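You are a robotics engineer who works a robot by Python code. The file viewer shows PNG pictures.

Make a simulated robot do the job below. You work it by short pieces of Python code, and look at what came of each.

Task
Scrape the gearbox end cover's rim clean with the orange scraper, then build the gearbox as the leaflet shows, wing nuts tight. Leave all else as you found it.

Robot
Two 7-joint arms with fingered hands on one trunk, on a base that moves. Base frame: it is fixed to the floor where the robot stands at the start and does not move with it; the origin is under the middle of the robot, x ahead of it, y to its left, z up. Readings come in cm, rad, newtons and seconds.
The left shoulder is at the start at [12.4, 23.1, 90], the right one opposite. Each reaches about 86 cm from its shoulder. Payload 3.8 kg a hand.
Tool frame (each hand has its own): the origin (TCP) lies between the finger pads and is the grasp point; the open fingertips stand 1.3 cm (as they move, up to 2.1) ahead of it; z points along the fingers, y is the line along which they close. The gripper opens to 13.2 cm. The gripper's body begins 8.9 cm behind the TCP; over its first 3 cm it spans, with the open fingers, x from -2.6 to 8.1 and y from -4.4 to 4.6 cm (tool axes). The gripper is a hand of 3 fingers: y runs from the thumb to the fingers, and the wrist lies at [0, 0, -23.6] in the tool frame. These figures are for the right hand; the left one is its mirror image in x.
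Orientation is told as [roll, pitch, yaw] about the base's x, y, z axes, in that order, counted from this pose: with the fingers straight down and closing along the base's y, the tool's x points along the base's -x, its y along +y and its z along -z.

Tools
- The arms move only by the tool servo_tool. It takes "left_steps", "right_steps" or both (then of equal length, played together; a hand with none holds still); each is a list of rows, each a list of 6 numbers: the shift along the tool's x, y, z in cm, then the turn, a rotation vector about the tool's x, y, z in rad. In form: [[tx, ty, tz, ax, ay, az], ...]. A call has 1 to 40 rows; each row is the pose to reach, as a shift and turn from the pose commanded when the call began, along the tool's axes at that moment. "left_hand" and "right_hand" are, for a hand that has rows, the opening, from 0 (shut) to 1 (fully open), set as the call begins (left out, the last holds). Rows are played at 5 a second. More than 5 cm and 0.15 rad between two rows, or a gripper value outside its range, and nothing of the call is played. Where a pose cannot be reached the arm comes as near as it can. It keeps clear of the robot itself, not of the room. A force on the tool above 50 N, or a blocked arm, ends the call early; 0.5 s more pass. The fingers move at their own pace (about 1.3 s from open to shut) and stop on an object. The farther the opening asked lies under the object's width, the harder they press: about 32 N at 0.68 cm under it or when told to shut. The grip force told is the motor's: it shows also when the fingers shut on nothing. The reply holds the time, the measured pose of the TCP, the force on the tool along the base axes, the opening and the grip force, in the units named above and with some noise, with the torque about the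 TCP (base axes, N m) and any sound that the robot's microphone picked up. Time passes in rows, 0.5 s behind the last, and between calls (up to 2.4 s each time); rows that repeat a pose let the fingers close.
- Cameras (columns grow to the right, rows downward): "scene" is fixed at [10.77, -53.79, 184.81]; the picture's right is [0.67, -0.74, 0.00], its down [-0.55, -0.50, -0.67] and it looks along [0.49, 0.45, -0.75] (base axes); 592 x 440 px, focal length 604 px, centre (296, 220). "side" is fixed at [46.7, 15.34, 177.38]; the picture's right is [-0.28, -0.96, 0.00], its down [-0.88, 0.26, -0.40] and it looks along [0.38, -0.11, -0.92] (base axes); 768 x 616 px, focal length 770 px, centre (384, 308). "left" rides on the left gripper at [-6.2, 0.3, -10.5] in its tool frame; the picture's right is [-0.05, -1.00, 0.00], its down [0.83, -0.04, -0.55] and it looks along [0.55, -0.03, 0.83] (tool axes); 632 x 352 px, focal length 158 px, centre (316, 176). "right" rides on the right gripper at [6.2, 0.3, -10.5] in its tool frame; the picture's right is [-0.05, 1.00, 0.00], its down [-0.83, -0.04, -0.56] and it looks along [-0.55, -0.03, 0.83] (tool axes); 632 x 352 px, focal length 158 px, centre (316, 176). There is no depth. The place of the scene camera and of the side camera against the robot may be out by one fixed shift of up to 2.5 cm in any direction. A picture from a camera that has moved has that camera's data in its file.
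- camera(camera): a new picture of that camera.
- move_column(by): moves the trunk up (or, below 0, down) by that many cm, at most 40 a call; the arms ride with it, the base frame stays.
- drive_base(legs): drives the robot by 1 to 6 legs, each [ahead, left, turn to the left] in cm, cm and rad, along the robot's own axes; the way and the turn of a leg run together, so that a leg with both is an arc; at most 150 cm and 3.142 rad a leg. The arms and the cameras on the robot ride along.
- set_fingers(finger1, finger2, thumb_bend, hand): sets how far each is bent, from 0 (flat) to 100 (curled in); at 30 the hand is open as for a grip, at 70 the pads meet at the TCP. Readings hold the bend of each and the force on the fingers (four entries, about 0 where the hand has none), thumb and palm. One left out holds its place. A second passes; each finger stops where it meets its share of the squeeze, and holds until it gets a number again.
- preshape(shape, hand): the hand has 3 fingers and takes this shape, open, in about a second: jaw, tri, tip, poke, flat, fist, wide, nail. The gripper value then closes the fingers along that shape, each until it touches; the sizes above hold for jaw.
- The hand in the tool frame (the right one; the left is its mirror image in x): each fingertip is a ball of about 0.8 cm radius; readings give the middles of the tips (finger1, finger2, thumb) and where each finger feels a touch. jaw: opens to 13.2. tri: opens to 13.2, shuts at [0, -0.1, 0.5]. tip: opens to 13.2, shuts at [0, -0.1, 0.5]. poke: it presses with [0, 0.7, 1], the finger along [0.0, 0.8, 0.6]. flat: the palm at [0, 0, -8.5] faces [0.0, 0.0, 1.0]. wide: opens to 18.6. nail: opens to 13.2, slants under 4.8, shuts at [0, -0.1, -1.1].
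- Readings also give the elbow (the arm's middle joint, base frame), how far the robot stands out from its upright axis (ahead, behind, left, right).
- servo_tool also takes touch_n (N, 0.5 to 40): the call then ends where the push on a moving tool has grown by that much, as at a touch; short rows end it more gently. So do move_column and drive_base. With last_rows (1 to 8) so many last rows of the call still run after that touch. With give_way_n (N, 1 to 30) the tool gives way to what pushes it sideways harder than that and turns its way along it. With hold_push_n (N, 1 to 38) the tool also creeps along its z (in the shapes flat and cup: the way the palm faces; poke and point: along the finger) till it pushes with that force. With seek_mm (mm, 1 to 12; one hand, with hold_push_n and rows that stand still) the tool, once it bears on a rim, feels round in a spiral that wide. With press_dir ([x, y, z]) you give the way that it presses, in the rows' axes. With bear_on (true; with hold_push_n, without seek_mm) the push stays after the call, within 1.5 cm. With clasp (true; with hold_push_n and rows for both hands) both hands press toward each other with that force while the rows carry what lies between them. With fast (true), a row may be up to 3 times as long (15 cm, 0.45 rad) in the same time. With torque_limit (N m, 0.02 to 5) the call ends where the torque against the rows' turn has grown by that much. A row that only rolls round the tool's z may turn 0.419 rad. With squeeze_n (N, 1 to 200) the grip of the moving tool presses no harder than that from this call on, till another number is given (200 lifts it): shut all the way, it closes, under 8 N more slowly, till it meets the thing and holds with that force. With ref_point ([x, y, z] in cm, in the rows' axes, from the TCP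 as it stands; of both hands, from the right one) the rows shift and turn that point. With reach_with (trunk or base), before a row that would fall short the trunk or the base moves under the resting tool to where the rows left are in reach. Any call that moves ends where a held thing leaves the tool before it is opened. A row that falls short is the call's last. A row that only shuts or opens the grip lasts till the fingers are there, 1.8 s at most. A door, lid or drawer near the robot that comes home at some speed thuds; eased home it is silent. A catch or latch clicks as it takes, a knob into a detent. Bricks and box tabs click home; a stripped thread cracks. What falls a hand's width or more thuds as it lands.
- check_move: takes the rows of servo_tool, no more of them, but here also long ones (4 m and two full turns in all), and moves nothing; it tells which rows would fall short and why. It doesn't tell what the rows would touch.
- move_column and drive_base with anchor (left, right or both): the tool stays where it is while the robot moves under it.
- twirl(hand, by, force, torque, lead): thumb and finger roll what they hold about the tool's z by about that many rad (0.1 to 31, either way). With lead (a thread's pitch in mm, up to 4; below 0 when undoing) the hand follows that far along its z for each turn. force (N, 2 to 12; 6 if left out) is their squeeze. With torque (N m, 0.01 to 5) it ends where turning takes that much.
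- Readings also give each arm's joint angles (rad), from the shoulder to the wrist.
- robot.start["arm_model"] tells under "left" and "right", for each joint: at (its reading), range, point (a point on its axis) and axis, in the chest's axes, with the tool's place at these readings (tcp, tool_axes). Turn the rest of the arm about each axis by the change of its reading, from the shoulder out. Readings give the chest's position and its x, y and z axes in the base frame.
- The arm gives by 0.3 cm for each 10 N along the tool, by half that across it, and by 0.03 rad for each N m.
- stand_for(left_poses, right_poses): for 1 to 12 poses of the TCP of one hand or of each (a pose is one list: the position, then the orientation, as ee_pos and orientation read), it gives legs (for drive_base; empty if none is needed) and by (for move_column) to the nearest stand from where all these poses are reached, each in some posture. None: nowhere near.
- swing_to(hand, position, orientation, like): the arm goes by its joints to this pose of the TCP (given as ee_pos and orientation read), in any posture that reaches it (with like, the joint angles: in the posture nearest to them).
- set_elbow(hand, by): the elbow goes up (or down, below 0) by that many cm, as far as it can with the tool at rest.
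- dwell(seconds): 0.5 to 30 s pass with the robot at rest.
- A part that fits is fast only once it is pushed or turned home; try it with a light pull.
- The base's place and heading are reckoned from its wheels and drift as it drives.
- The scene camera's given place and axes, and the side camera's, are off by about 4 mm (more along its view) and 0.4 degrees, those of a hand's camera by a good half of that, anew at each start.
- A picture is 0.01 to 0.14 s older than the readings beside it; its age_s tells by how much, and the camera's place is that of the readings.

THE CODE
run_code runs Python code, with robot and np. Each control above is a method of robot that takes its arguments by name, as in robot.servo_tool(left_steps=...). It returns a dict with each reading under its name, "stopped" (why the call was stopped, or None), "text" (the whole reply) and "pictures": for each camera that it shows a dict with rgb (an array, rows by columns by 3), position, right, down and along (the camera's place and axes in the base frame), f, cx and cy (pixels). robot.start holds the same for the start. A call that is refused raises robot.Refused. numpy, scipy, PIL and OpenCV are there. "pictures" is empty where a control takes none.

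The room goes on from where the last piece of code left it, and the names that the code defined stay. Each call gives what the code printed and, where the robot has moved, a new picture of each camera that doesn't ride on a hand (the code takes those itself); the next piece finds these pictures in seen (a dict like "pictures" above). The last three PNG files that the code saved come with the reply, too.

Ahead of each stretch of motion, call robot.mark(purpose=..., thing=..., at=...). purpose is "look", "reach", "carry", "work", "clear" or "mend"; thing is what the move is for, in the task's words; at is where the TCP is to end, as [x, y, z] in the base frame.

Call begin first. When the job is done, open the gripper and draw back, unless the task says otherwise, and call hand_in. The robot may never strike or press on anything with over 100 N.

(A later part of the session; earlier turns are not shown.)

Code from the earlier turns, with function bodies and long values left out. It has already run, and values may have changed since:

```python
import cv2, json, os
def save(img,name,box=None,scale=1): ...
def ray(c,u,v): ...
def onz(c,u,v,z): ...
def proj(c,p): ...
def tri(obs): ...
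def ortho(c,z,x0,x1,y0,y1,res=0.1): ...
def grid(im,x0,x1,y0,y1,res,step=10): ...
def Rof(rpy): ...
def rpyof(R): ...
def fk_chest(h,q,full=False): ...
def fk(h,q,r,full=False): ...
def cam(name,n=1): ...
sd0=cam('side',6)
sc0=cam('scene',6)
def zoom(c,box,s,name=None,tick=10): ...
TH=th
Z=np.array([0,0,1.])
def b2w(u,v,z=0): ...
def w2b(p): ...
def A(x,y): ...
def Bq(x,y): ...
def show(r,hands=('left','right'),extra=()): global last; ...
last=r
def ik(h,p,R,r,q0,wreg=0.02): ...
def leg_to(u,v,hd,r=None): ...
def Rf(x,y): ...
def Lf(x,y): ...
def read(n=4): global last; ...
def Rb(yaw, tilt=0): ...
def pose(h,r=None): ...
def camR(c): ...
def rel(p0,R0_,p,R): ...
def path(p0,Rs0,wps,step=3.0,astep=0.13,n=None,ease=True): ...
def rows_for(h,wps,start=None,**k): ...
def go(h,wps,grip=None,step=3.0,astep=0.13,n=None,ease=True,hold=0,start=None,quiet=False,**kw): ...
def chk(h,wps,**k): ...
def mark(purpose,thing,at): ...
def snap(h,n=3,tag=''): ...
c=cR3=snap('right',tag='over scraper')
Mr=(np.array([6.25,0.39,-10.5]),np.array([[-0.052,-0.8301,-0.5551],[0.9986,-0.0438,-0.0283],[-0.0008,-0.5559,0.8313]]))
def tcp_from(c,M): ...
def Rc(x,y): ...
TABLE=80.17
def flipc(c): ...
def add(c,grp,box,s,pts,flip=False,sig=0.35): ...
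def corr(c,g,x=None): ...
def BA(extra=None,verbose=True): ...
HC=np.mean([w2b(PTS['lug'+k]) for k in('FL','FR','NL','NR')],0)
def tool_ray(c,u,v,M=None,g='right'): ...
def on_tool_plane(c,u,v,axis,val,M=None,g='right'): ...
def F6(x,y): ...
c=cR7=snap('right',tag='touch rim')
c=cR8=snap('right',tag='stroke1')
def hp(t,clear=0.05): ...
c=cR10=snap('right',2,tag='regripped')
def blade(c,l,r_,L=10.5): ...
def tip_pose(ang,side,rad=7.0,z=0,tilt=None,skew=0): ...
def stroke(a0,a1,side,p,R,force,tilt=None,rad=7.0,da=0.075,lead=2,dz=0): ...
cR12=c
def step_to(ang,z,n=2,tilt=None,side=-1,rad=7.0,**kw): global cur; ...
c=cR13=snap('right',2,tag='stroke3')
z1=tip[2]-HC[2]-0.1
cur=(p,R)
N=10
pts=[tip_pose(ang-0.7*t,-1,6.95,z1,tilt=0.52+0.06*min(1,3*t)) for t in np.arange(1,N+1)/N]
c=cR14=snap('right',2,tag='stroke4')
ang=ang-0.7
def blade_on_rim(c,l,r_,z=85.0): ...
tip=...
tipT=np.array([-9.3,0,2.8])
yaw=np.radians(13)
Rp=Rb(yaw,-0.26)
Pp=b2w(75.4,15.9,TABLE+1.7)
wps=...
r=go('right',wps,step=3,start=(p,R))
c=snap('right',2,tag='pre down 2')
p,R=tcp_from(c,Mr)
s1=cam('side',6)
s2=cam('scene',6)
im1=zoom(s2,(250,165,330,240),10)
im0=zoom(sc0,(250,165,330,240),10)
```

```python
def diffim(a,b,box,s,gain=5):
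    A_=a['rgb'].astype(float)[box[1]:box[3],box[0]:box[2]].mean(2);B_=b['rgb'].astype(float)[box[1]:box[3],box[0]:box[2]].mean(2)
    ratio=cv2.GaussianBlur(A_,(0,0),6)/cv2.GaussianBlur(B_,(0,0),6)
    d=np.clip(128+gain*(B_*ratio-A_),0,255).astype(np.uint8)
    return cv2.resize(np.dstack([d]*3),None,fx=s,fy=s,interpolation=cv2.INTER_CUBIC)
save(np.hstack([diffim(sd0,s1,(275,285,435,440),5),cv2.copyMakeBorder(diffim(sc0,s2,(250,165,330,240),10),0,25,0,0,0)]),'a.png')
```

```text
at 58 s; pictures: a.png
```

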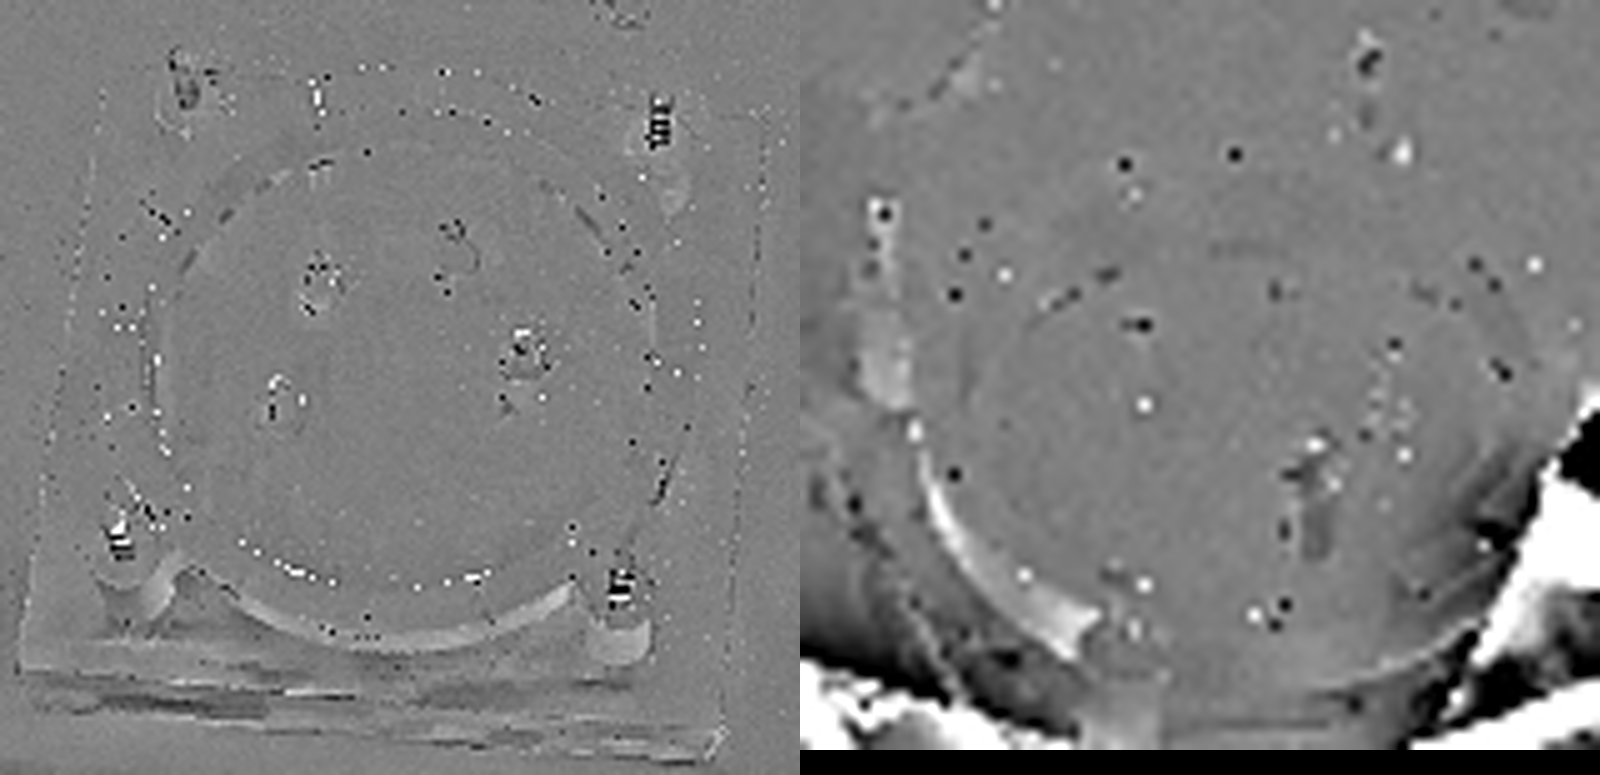

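```python
zoom(flipc(cR3),(95,140,200,250),12,'a.png')
c=snap('right',6,tag='low view');zoom(flipc(c),(0,60,220,300),5,'b.png')
zoom(flipc(cR10),(0,80,220,300),5,'c.png')
```

```text
at 58 s; pictures: a.png, b.png, c.png
```

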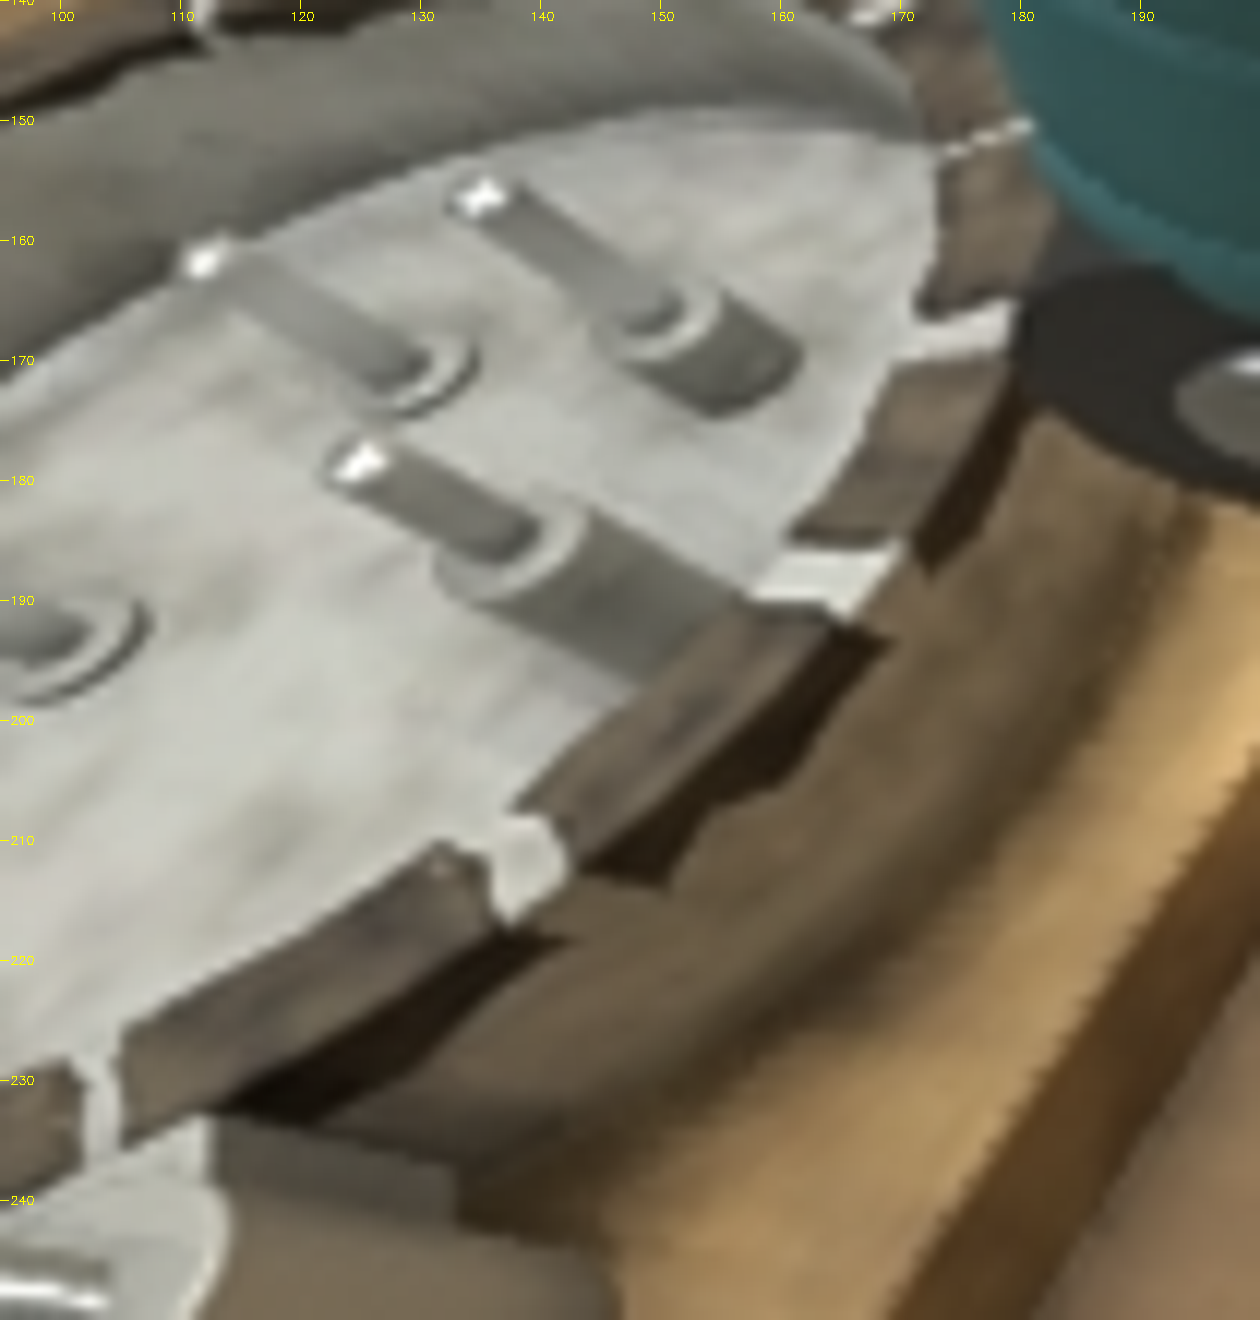

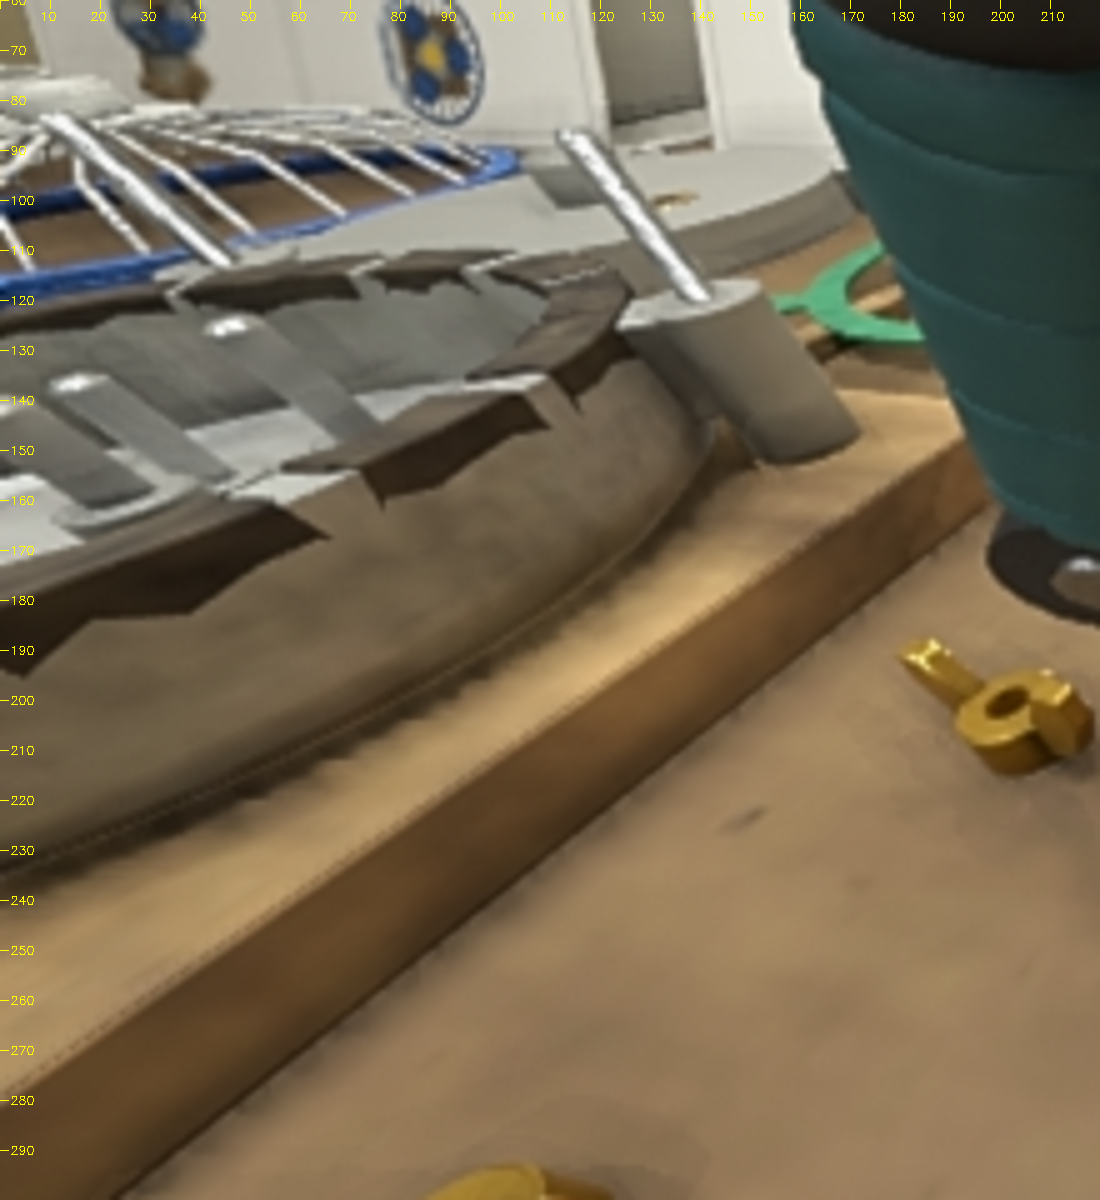

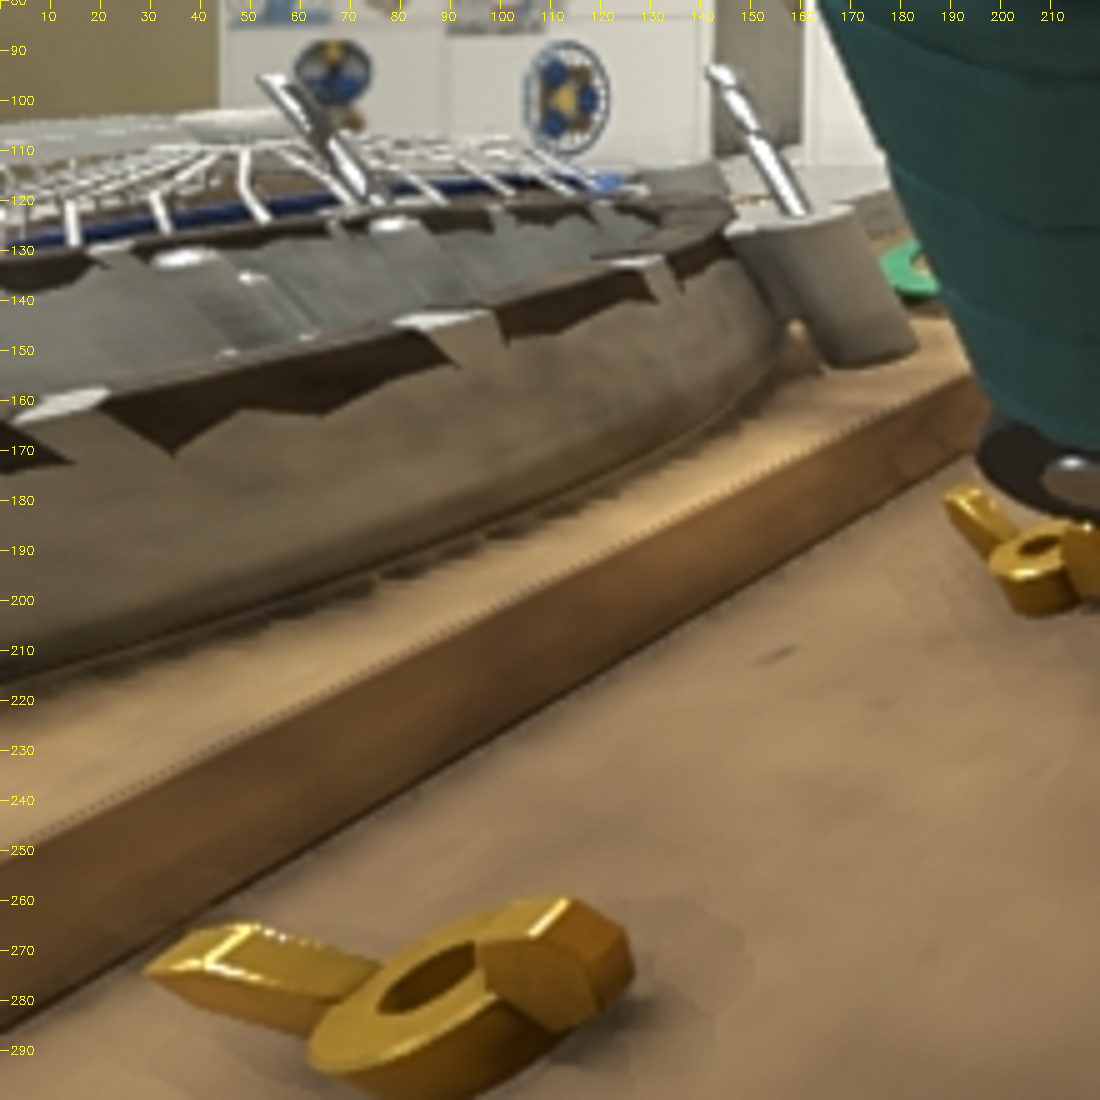

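```python
p,R=tcp_from(c,Mr)
yaw=rpyof(R)[2]-TH
hd=b2w(np.cos(yaw),np.sin(yaw))
mark('mend','orange scraper',p-Z*0.4)
r=go('right',[(p-Z*0.38,R)],n=2,ease=False,start=(p,R))
pa=(p-Z*0.38,R)
base=p+R@np.array([0,0,0.5])-hd*0.85;base[2]=0
ALPHA=0.38
pts=[pa,(pa[0]+Z*0.02,R),hp(-0.32,0.14),hp(-ALPHA,0.07)]
r=robot.servo_tool(right_steps=[rel(*pa,*x) for x in pts],right_hand=0.27);show(r,('right',),extra=('right_fingertips','right_finger forces'))
c=cR15=snap('right',2,tag='regrip2');p,R=tcp_from(c,Mr);print(w2b(p),rpyof(R),w2b(pts[-1][0]))
zoom(flipc(c),(250,110,390,340),4,'a.png')
```

```text
t 58.2 stopped: None
right pos [ 76.23 -12.35  81.92] rpy [ 0.002 -0.253 -0.138] F [-0.4, -0.4, 0.1] T [-0.02, 0.01, 0.01] open 2.07 grip 32.0 q [ 1.94  1.53 -1.95  2.08  1.36 -0.83 -0.77]
  | right_bend: [65.0, 64.0, 64.0]
  | right_finger forces: [14.3, 14.2, 0.0, 0.0, 28.8, 0.0]
  | right_fingertips: [[1.2, 1.64, 0.4], [-1.21, 1.7, 0.47], [-0.02, -1.5, 0.17]]
  | right joints allow a turn about the tool's z of: [3.665, -2.269]
  bench [75.57 15.92 81.92] rows 2
t 60.3 stopped: None
right pos [ 75.25 -12.04  81.9 ] rpy [ 0.003 -0.383 -0.139] F [-0.5, -0.1, 0.5] T [0.04, 0.04, -0.02] open 3.55 grip 0.1 q [ 1.88  1.62 -1.95  2.2   1.11 -0.75 -0.6 ]
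  | right_finger forces: [1.5, 0.1, 0.0, 0.0, 0.1, 0.0]
  | right_fingertips: [[1.18, 2.55, 0.48], [-1.22, 2.6, 0.5], [0.02, -2.62, 0.42]]
  | right joints allow a turn about the tool's z of: [3.665, -2.618]
[74.49 15.87 81.93] [ 0.   -0.38 -0.14] [74.72 15.61 81.95]
at 60 s; pictures: scene, side, a.png
```

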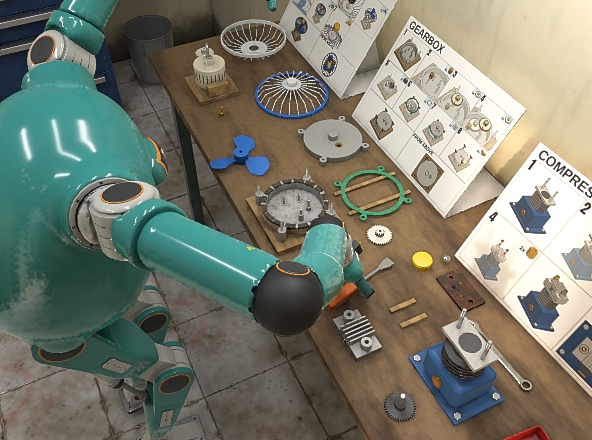

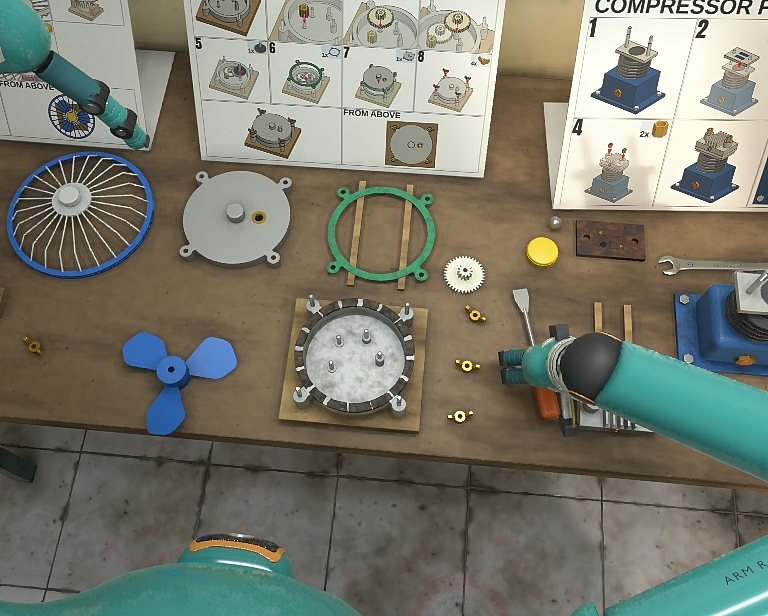

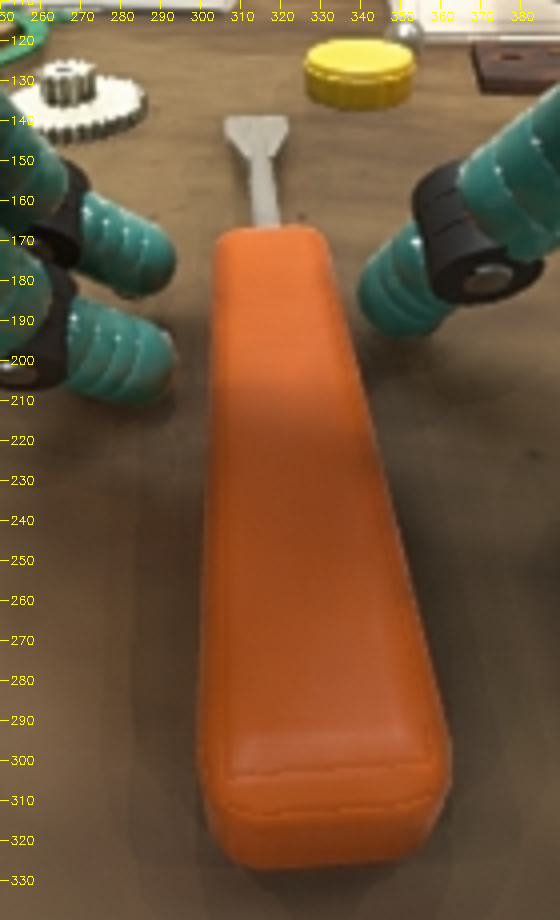

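```python
mark('mend','orange scraper',p)
up=[float(x) for x in np.r_[R.T@(Z*0.15),0,0,0]]
r=robot.servo_tool(right_steps=[[0]*6]*3+[up]*2,right_hand=0.0);show(r,('right',),extra=('right_fingertips','right_finger forces','touch'))
c=snap('right',1,tag='regripped2');p,R=tcp_from(c,Mr)
assert min(r['right_finger forces'][0],r['right_finger forces'][1])>4
tipT=np.array([-9.9,-0.2,4.55])
TILT=0.38
A0=1.5*np.pi-0.55
pe,Re=tip_pose(A0,1,z=1.2)
Rm=Rb(np.radians(-12),0.1)
wps=[(p+Z*6,Rb(np.radians(10),-0.32)),(b2w(74,28,90)-Rm@tipT,Rm),(pe+Z*2.2,Re),(pe,Re)]
for x,y in path(p,R,wps,step=2.8): print(w2b(x),w2b(x+y@tipT))
mark('carry','orange scraper',pe)
r=go('right',wps,step=2.8,start=(p,R));print(r.get('right_touch'))
c=cR16=snap('right',tag='over rim 3');p,R=tcp_from(c,Mr);print(w2b(p),rpyof(R),w2b(pe),rpyof(Re))
zoom(flipc(c),(230,70,370,200),7,'a.png')
```

```text
t 62.0 stopped: None
right pos [ 75.23 -12.21  81.95] rpy [ 0.003 -0.381 -0.139] F [0.6, -0.6, 0.0] T [0.0, 0.01, -0.01] open 2.04 grip 22.6 q [ 1.88  1.62 -1.95  2.2   1.12 -0.75 -0.61]
  | right_finger forces: [11.0, 12.1, 0.0, 0.0, 23.1, 0.0]
  | right_fingertips: [[1.25, 1.81, 0.47], [-1.2, 1.83, 0.49], [-0.01, -1.82, 0.41]]
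  | right_touch: [[1.09, 1.33, 0.47], [-1.17, 1.28, 0.5], [-0.04, -1.18, 0.37]]
  | right joints allow a turn about the tool's z of: [3.665, -2.618]
[74.64 15.62 83.  ] [85.3  17.81 82.35]
[74.64 15.62 85.19] [85.32 17.62 84.33]
[74.64 15.62 87.58] [85.34 17.36 86.44]
[74.39 15.93 89.17] [85.09 17.18 87.48]
[73.46 17.09 90.6 ] [84.09 17.8  88.31]
[72.03 18.93 91.9 ] [82.53 19.1  89.  ]
[70.3  21.24 93.04] [80.61 20.88 89.54]
[68.49 23.8  94.  ] [78.55 22.92 89.91]
[66.79 26.42 94.76] [76.55 25.03 90.11]
[65.42 28.87 95.3 ] [74.81 26.99 90.1 ]
[64.51 31.07 95.63] [73.4  28.64 89.83]
[63.61 33.65 95.89] [71.81 30.61 89.4 ]
[62.81 36.04 96.09] [70.22 32.48 88.94]
[62.38 37.37 96.18] [68.91 33.37 88.43]
[62.36 37.44 95.18] [68.65 33.34 87.28]
[62.36 37.44 93.99] [68.65 33.34 86.09]
t 65.7 stopped: None
right pos [71.49 12.44 94.12] rpy [ 0.004  0.379 -0.917] F [0.5, -0.2, -1.1] T [0.02, -0.01, -0.02] open 1.99 grip 32.4 q [ 2.21  1.16 -1.76  2.12  2.22 -1.14  0.15]
  | right_bend: [64.0, 64.0, 64.0]
  | right_finger forces: [14.5, 15.3, 0.0, 0.0, 29.8, 0.1]
  | right_fingertips: [[1.25, 1.81, 0.47], [-1.2, 1.83, 0.49], [-0.01, -1.82, 0.41]]
  | right joints allow a turn about the tool's z of: [3.316, -3.316]
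  bench [62.22 37.34 94.12] rows 16
[[1.07, 1.27, 0.53], [-1.23, 1.37, 0.5], [0.03, -1.16, 0.46]]
[62.03 37.34 94.22] [ 0.    0.38 -0.92] [62.36 37.44 93.99] [-0.    0.38 -0.92]
at 66 s; pictures: scene, side, a.png
```

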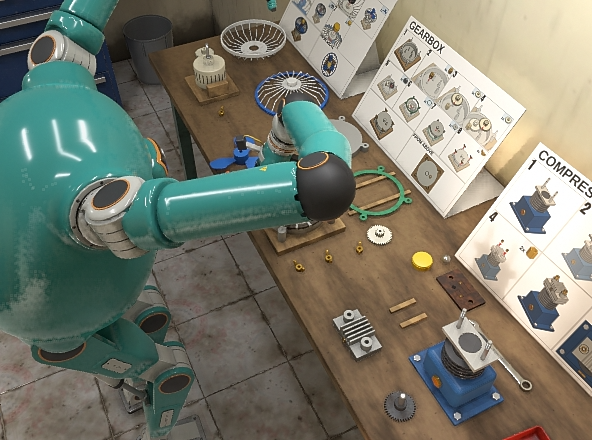

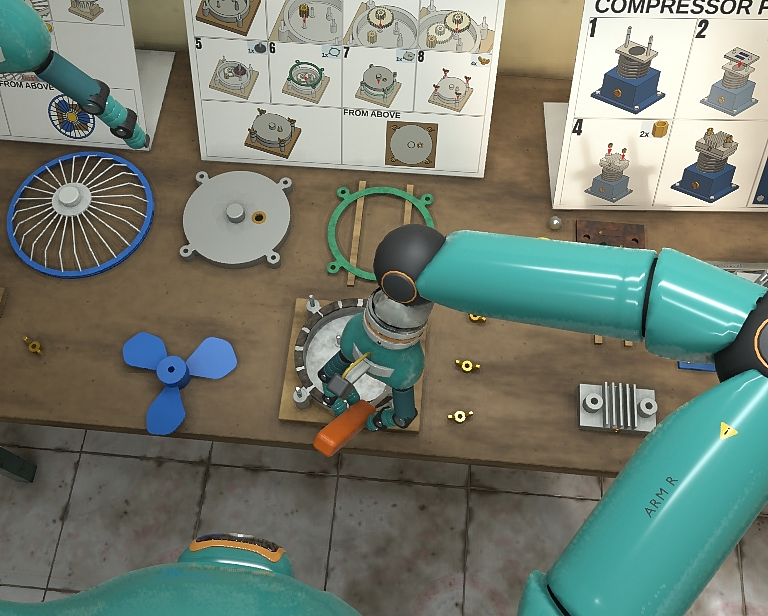

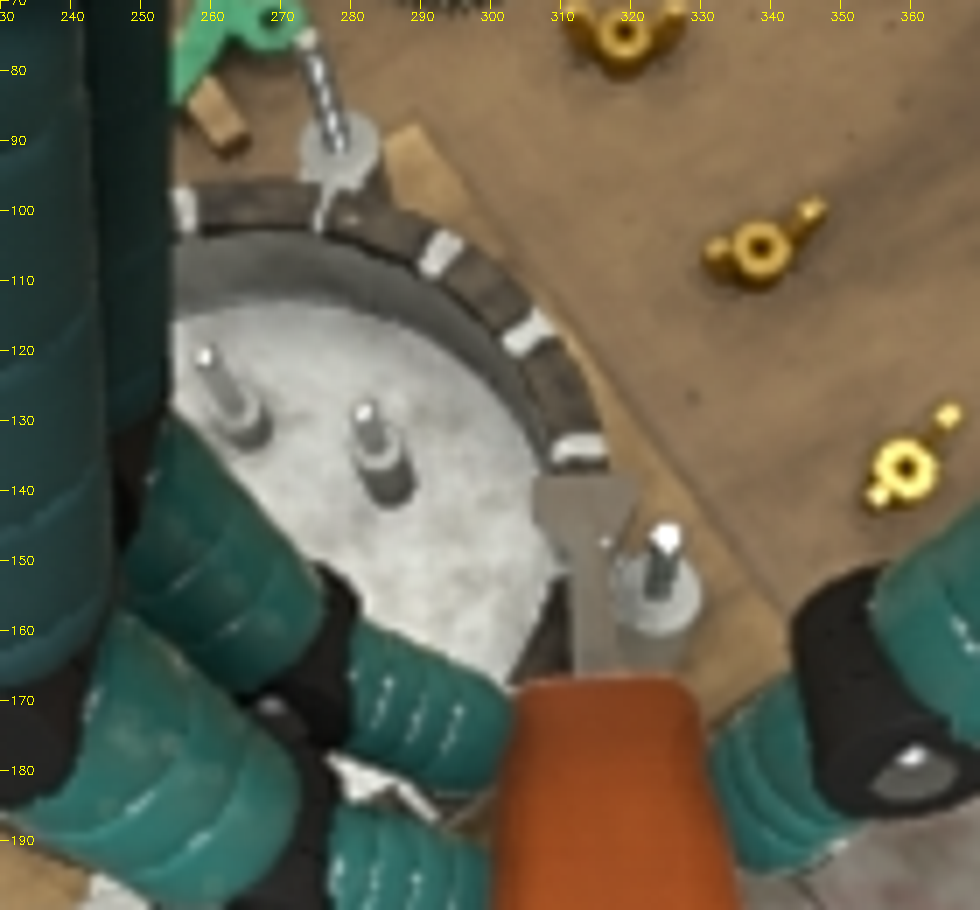

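```python
a,b=blade(cR16,(230+533/7,70+477/7),(230+637/7,70+476/7),L=10.7);tipT=(a+b)/2;print(a,b,w2b(p+R@tipT))
def forces(r,ang,side):
    F=np.array(r['right_contact_force']);T=np.array(r['right_torque']);hd=TH+ang+side*np.pi/2
    h=np.array([np.cos(hd),np.sin(hd),0]);l=np.cross(Z,h)
    print(f"Fn {F[2]+0.9:.1f} Ffwd {F@h:.1f} Fleft {F@l:.1f} Tpitch {T@l:.3f}",r['stopped'],r['right_fingertips'],r['right_finger forces'])
def pass_pts(a0,a1,side,depth,tilt=None,rad=6.92,da=0.085):
    pts=[tip_pose(a0,side,rad,0.55,tilt),tip_pose(a0+side*0.01,side,rad,0.05,tilt),tip_pose(a0+side*0.03,side,rad,-depth*0.45,tilt),tip_pose(a0+side*0.07,side,rad,-depth*0.85,tilt)]
    N=int(np.ceil((abs(a1-a0)-0.07)/da))
    pts+=[tip_pose(x,side,rad,-depth,tilt) for x in np.linspace(a0+side*0.07,a1,N+1)[1:]]
    return pts
pts=pass_pts(A0,A0+0.9,1,0.72)
mark('work','end cover rim',pts[-1][0])
r=last=robot.servo_tool(right_steps=[rel(p,R,*x) for x in pts]);forces(r,A0+0.9,1);cur=pts[-1]
c=cR17=snap('right',2,tag='pass A1');p,R=tcp_from(c,Mr);print(w2b(p+R@tipT))
zoom(flipc(c),(230,90,370,220),7,'a.png')
```

```text
[-9.77  0.89  4.77] [-9.75 -1.11  4.82] [68.19 33.46 86.15]
Fn 1.0 Ffwd -0.9 Fleft 0.7 Tpitch -0.111 None [[1.25, 1.81, 0.47], [-1.14, 1.66, 0.6], [-0.01, -1.82, 0.41]] [14.2, 17.1, 0.1, 0.0, 31.4, 0.0]
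[75.03 33.16 84.13]
at 69 s; pictures: scene, side, a.png
```

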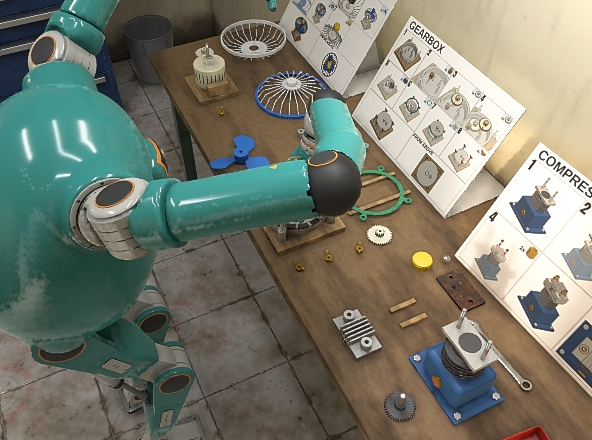

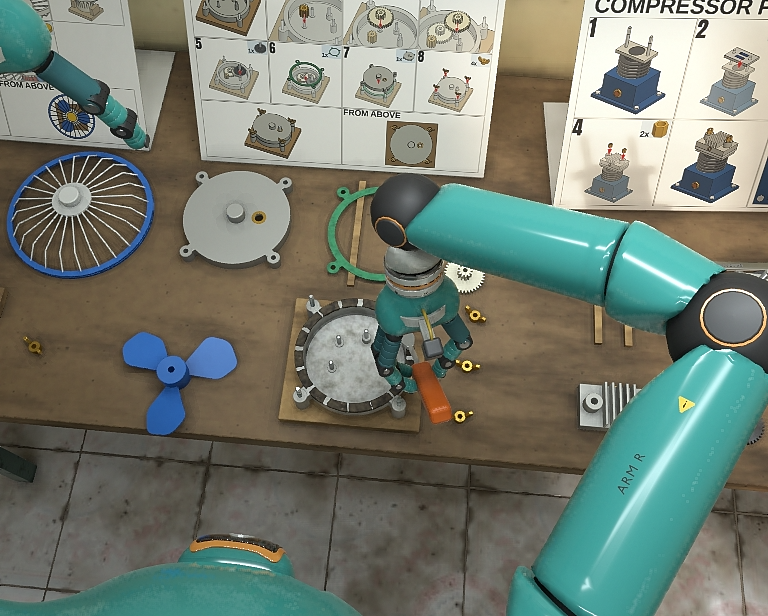

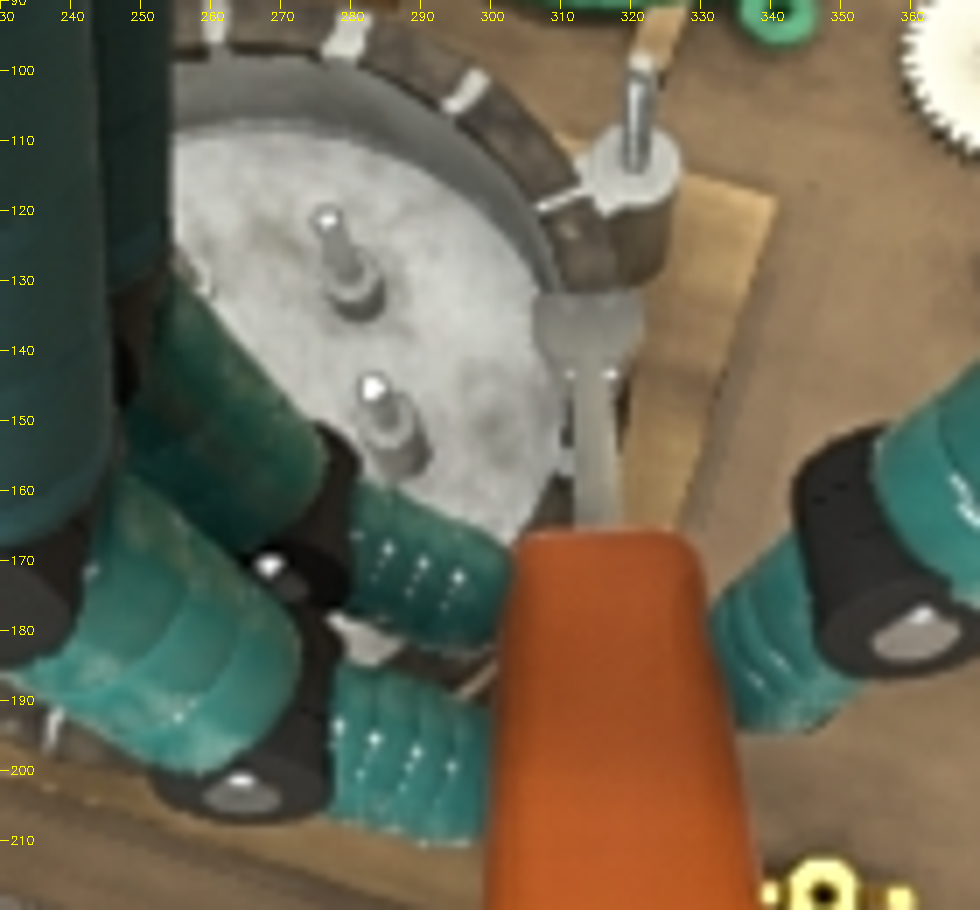

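```python
A1=A0+0.9
N=11
pts=[tip_pose(A1+0.85*t,1,6.85,-0.72-0.85*min(1,4*t),tilt=0.38+0.09*min(1,4*t)) for t in np.arange(1,N+1)/N]
mark('work','end cover rim',pts[-1][0])
r=last=robot.servo_tool(right_steps=[rel(*cur,*x) for x in pts]);forces(r,A1+0.85,1);cur=pts[-1]
c=cR18=snap('right',2,tag='pass A2');p,R=tcp_from(c,Mr);print(w2b(p+R@tipT))
zoom(flipc(c),(230,90,370,220),7,'a.png')
```

```text
Fn 1.4 Ffwd 0.1 Fleft -0.6 Tpitch -0.171 None [[1.25, 1.81, 0.47], [-1.14, 1.66, 0.6], [-0.01, -1.82, 0.41]] [14.4, 17.8, 0.0, 0.1, 32.5, 0.0]
[79.04 37.18 83.33]
at 72 s; pictures: scene, side, a.png
```

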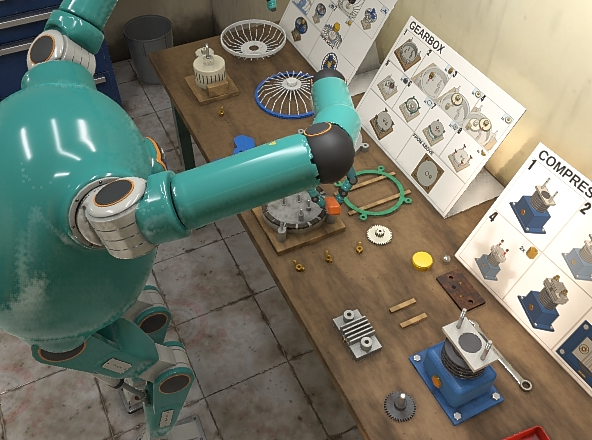

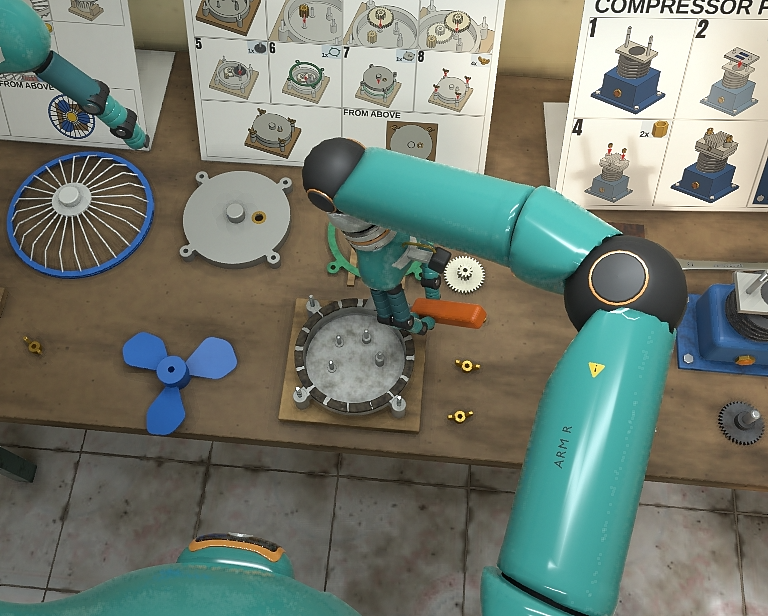

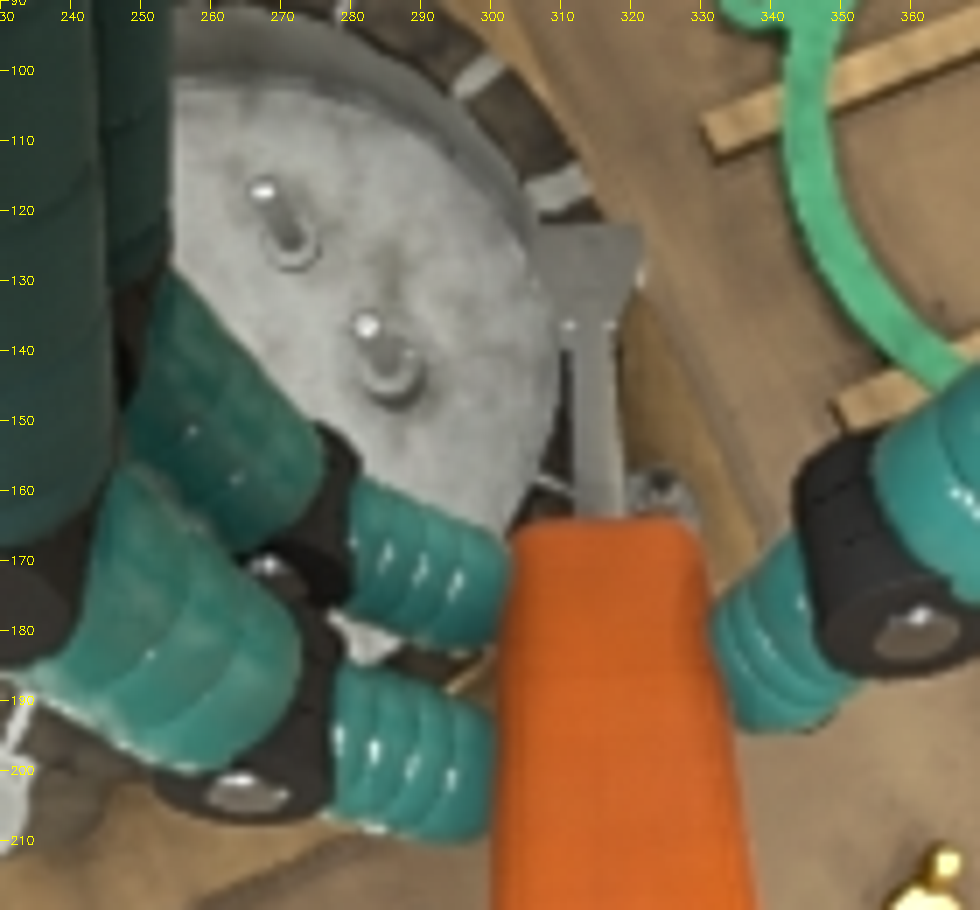

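```python
A2=A1+0.85
pts=[]
T_=0.55
for k in range(3):
    pts+=[tip_pose(A2-0.03,1,6.85,-0.5,T_-0.04*(k==0)),tip_pose(A2-0.16,1,6.85,0.1,T_),tip_pose(A2-0.30,1,6.85,0.15,T_),tip_pose(A2-0.44,1,6.85,0.1,T_),tip_pose(A2-0.56,1,6.85,-0.3,T_),tip_pose(A2-0.58,1,6.85,-1.0,T_),tip_pose(A2-0.53,1,6.85,-1.6,T_)]
    pts+=[tip_pose(x,1,6.85,-1.8,T_) for x in np.linspace(A2-0.53,A2,6)[1:]]
rows=[rel(*cur,*x) for x in pts]
mark('work','end cover rim',pts[-1][0])
r=last=robot.servo_tool(right_steps=rows);forces(r,A2,1);cur=pts[-1]
c=cR19=snap('right',2,tag='pass A3');p,R=tcp_from(c,Mr);print(w2b(p+R@tipT))
zoom(flipc(c),(230,90,370,220),7,'a.png')
s1=cam('side',2);zoom(s1,(275,285,435,440),5,'b.png')
```

```text
Fn 1.7 Ffwd 0.2 Fleft -0.4 Tpitch -0.157 None [[1.19, 1.68, 0.45], [-1.14, 1.66, 0.6], [-0.01, -1.82, 0.41]] [15.9, 16.0, 0.1, 0.1, 31.8, 0.1]
[78.87 36.91 83.11]
at 79 s; pictures: scene, side, a.png, b.png
```

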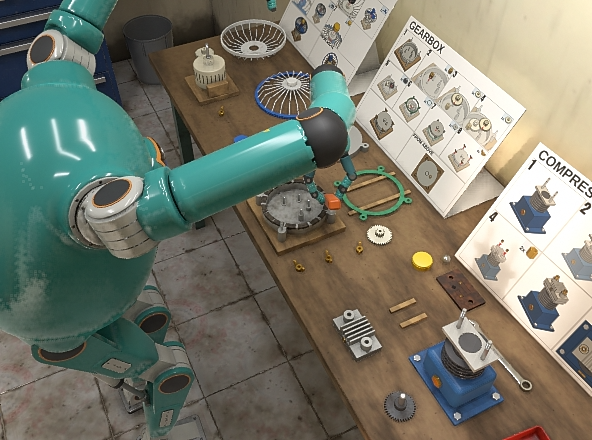

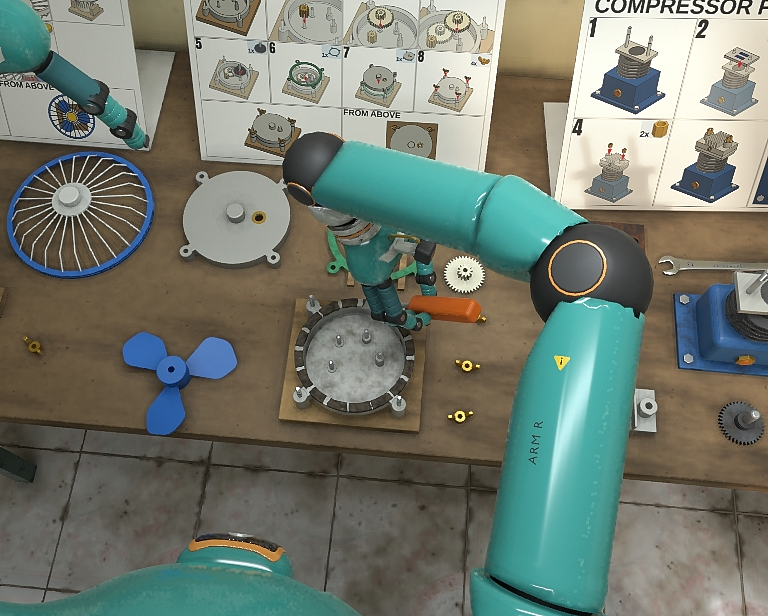

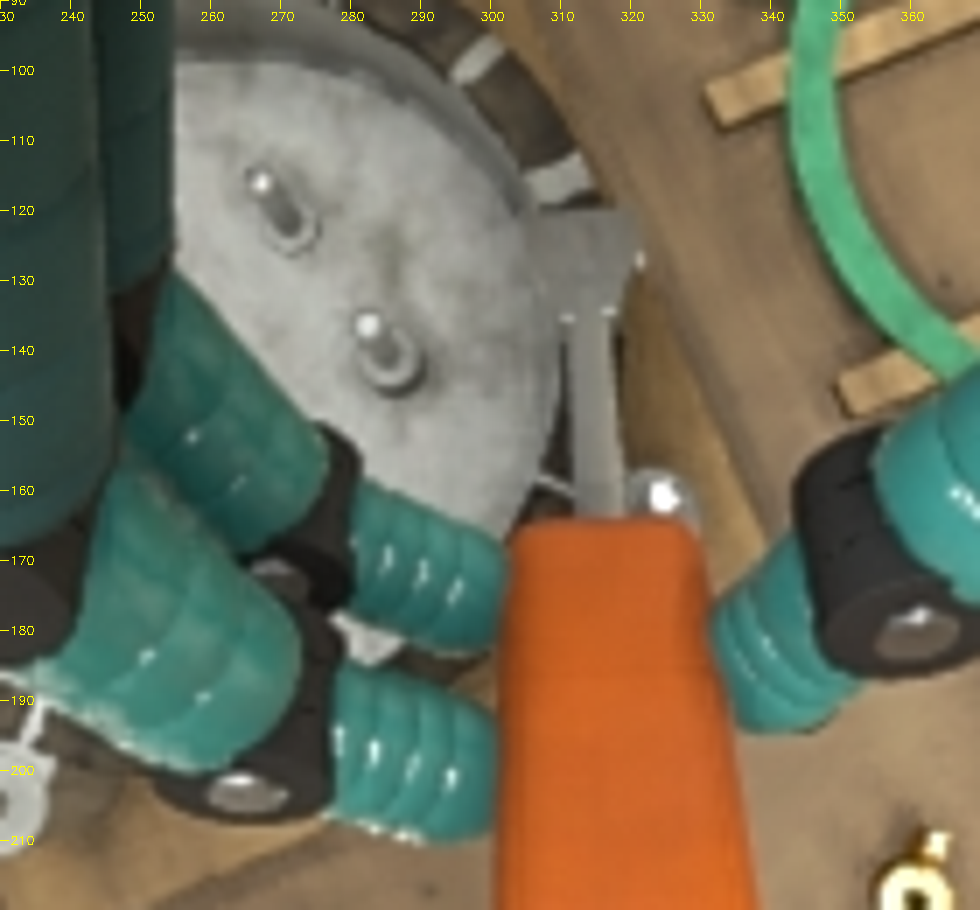

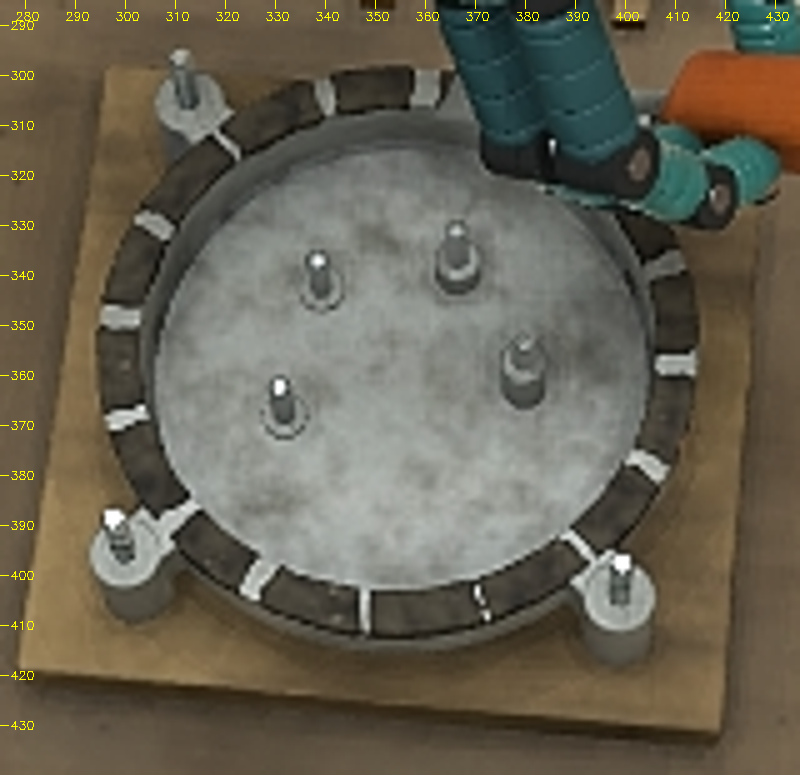

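```python
tipT0=tipT.copy()
tipT=np.array([-10.1,-0.1,3.75])
TILT=0.70
A0=1.62
pe,Re=tip_pose(A0,-1,6.95,1.0)
Rm=Rb(np.radians(35),0.62)
wps=[(cur[0]+Z*4.8,cur[1]),(b2w(75.5,42.5,89)-Rm@tipT,Rm),(pe+Z*1.2,Re),(pe,Re)]
for x,y in path(*cur,wps,step=2.8): print(w2b(x),w2b(x+y@tipT))
mark('reach','end cover rim',pe)
r=go('right',wps,step=2.8,start=cur);print(r.get('right_touch'))
c=cR20=snap('right',tag='over rim 4');p,R=tcp_from(c,Mr);print(w2b(p),rpyof(R),w2b(pe),rpyof(Re))
zoom(flipc(c),(270,70,410,200),7,'a.png')
```

```text
[76.49 31.45 93.43] [78.99 37.61 84.96]
[76.49 31.45 95.78] [78.99 37.61 87.3 ]
[76.47 31.48 97.15] [79.11 37.56 88.66]
[75.82 32.24 97.45] [79.07 37.88 88.87]
[74.54 33.77 97.67] [78.34 38.9  89.  ]
[72.96 35.72 97.82] [77.26 40.27 89.06]
[71.45 37.71 97.9 ] [76.17 41.64 89.05]
[70.32 39.4  97.92] [75.37 42.67 88.98]
[69.29 41.19 97.85] [74.55 43.8  88.81]
[68.24 43.1  97.67] [73.62 45.05 88.53]
[67.35 44.79 97.34] [72.76 46.05 88.11]
[66.78 45.87 96.86] [72.15 46.46 87.54]
[66.66 46.09 96.28] [71.97 46.25 86.91]
[66.66 46.09 95.27] [71.97 46.25 85.89]
t 82.4 stopped: None
right pos [79.15 18.97 95.3 ] rpy [ 0.     0.703 -0.324] F [-0.1, -1.0, -2.0] T [0.0, -0.04, -0.02] open 1.98 grip 32.3 q [ 2.21  0.58 -1.81  1.34  2.59 -1.62 -0.62]
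  | right_bend: [65.0, 64.0, 64.0]
  | right_finger forces: [17.7, 14.8, 0.0, 0.0, 32.5, 0.0]
  | right_fingertips: [[1.19, 1.68, 0.45], [-1.14, 1.66, 0.6], [-0.01, -1.82, 0.41]]
  | right joints allow a turn about the tool's z of: [3.84, -2.618]
  bench [67.02 46.19 95.3 ] rows 14
[[1.07, 1.21, 0.39], [-1.18, 1.28, 0.46], [0.07, -1.31, 0.42]]
[66.95 46.15 95.26] [-0.    0.7  -0.32] [66.66 46.09 95.27] [-0.    0.7  -0.32]
at 82 s; pictures: scene, side, a.png
```

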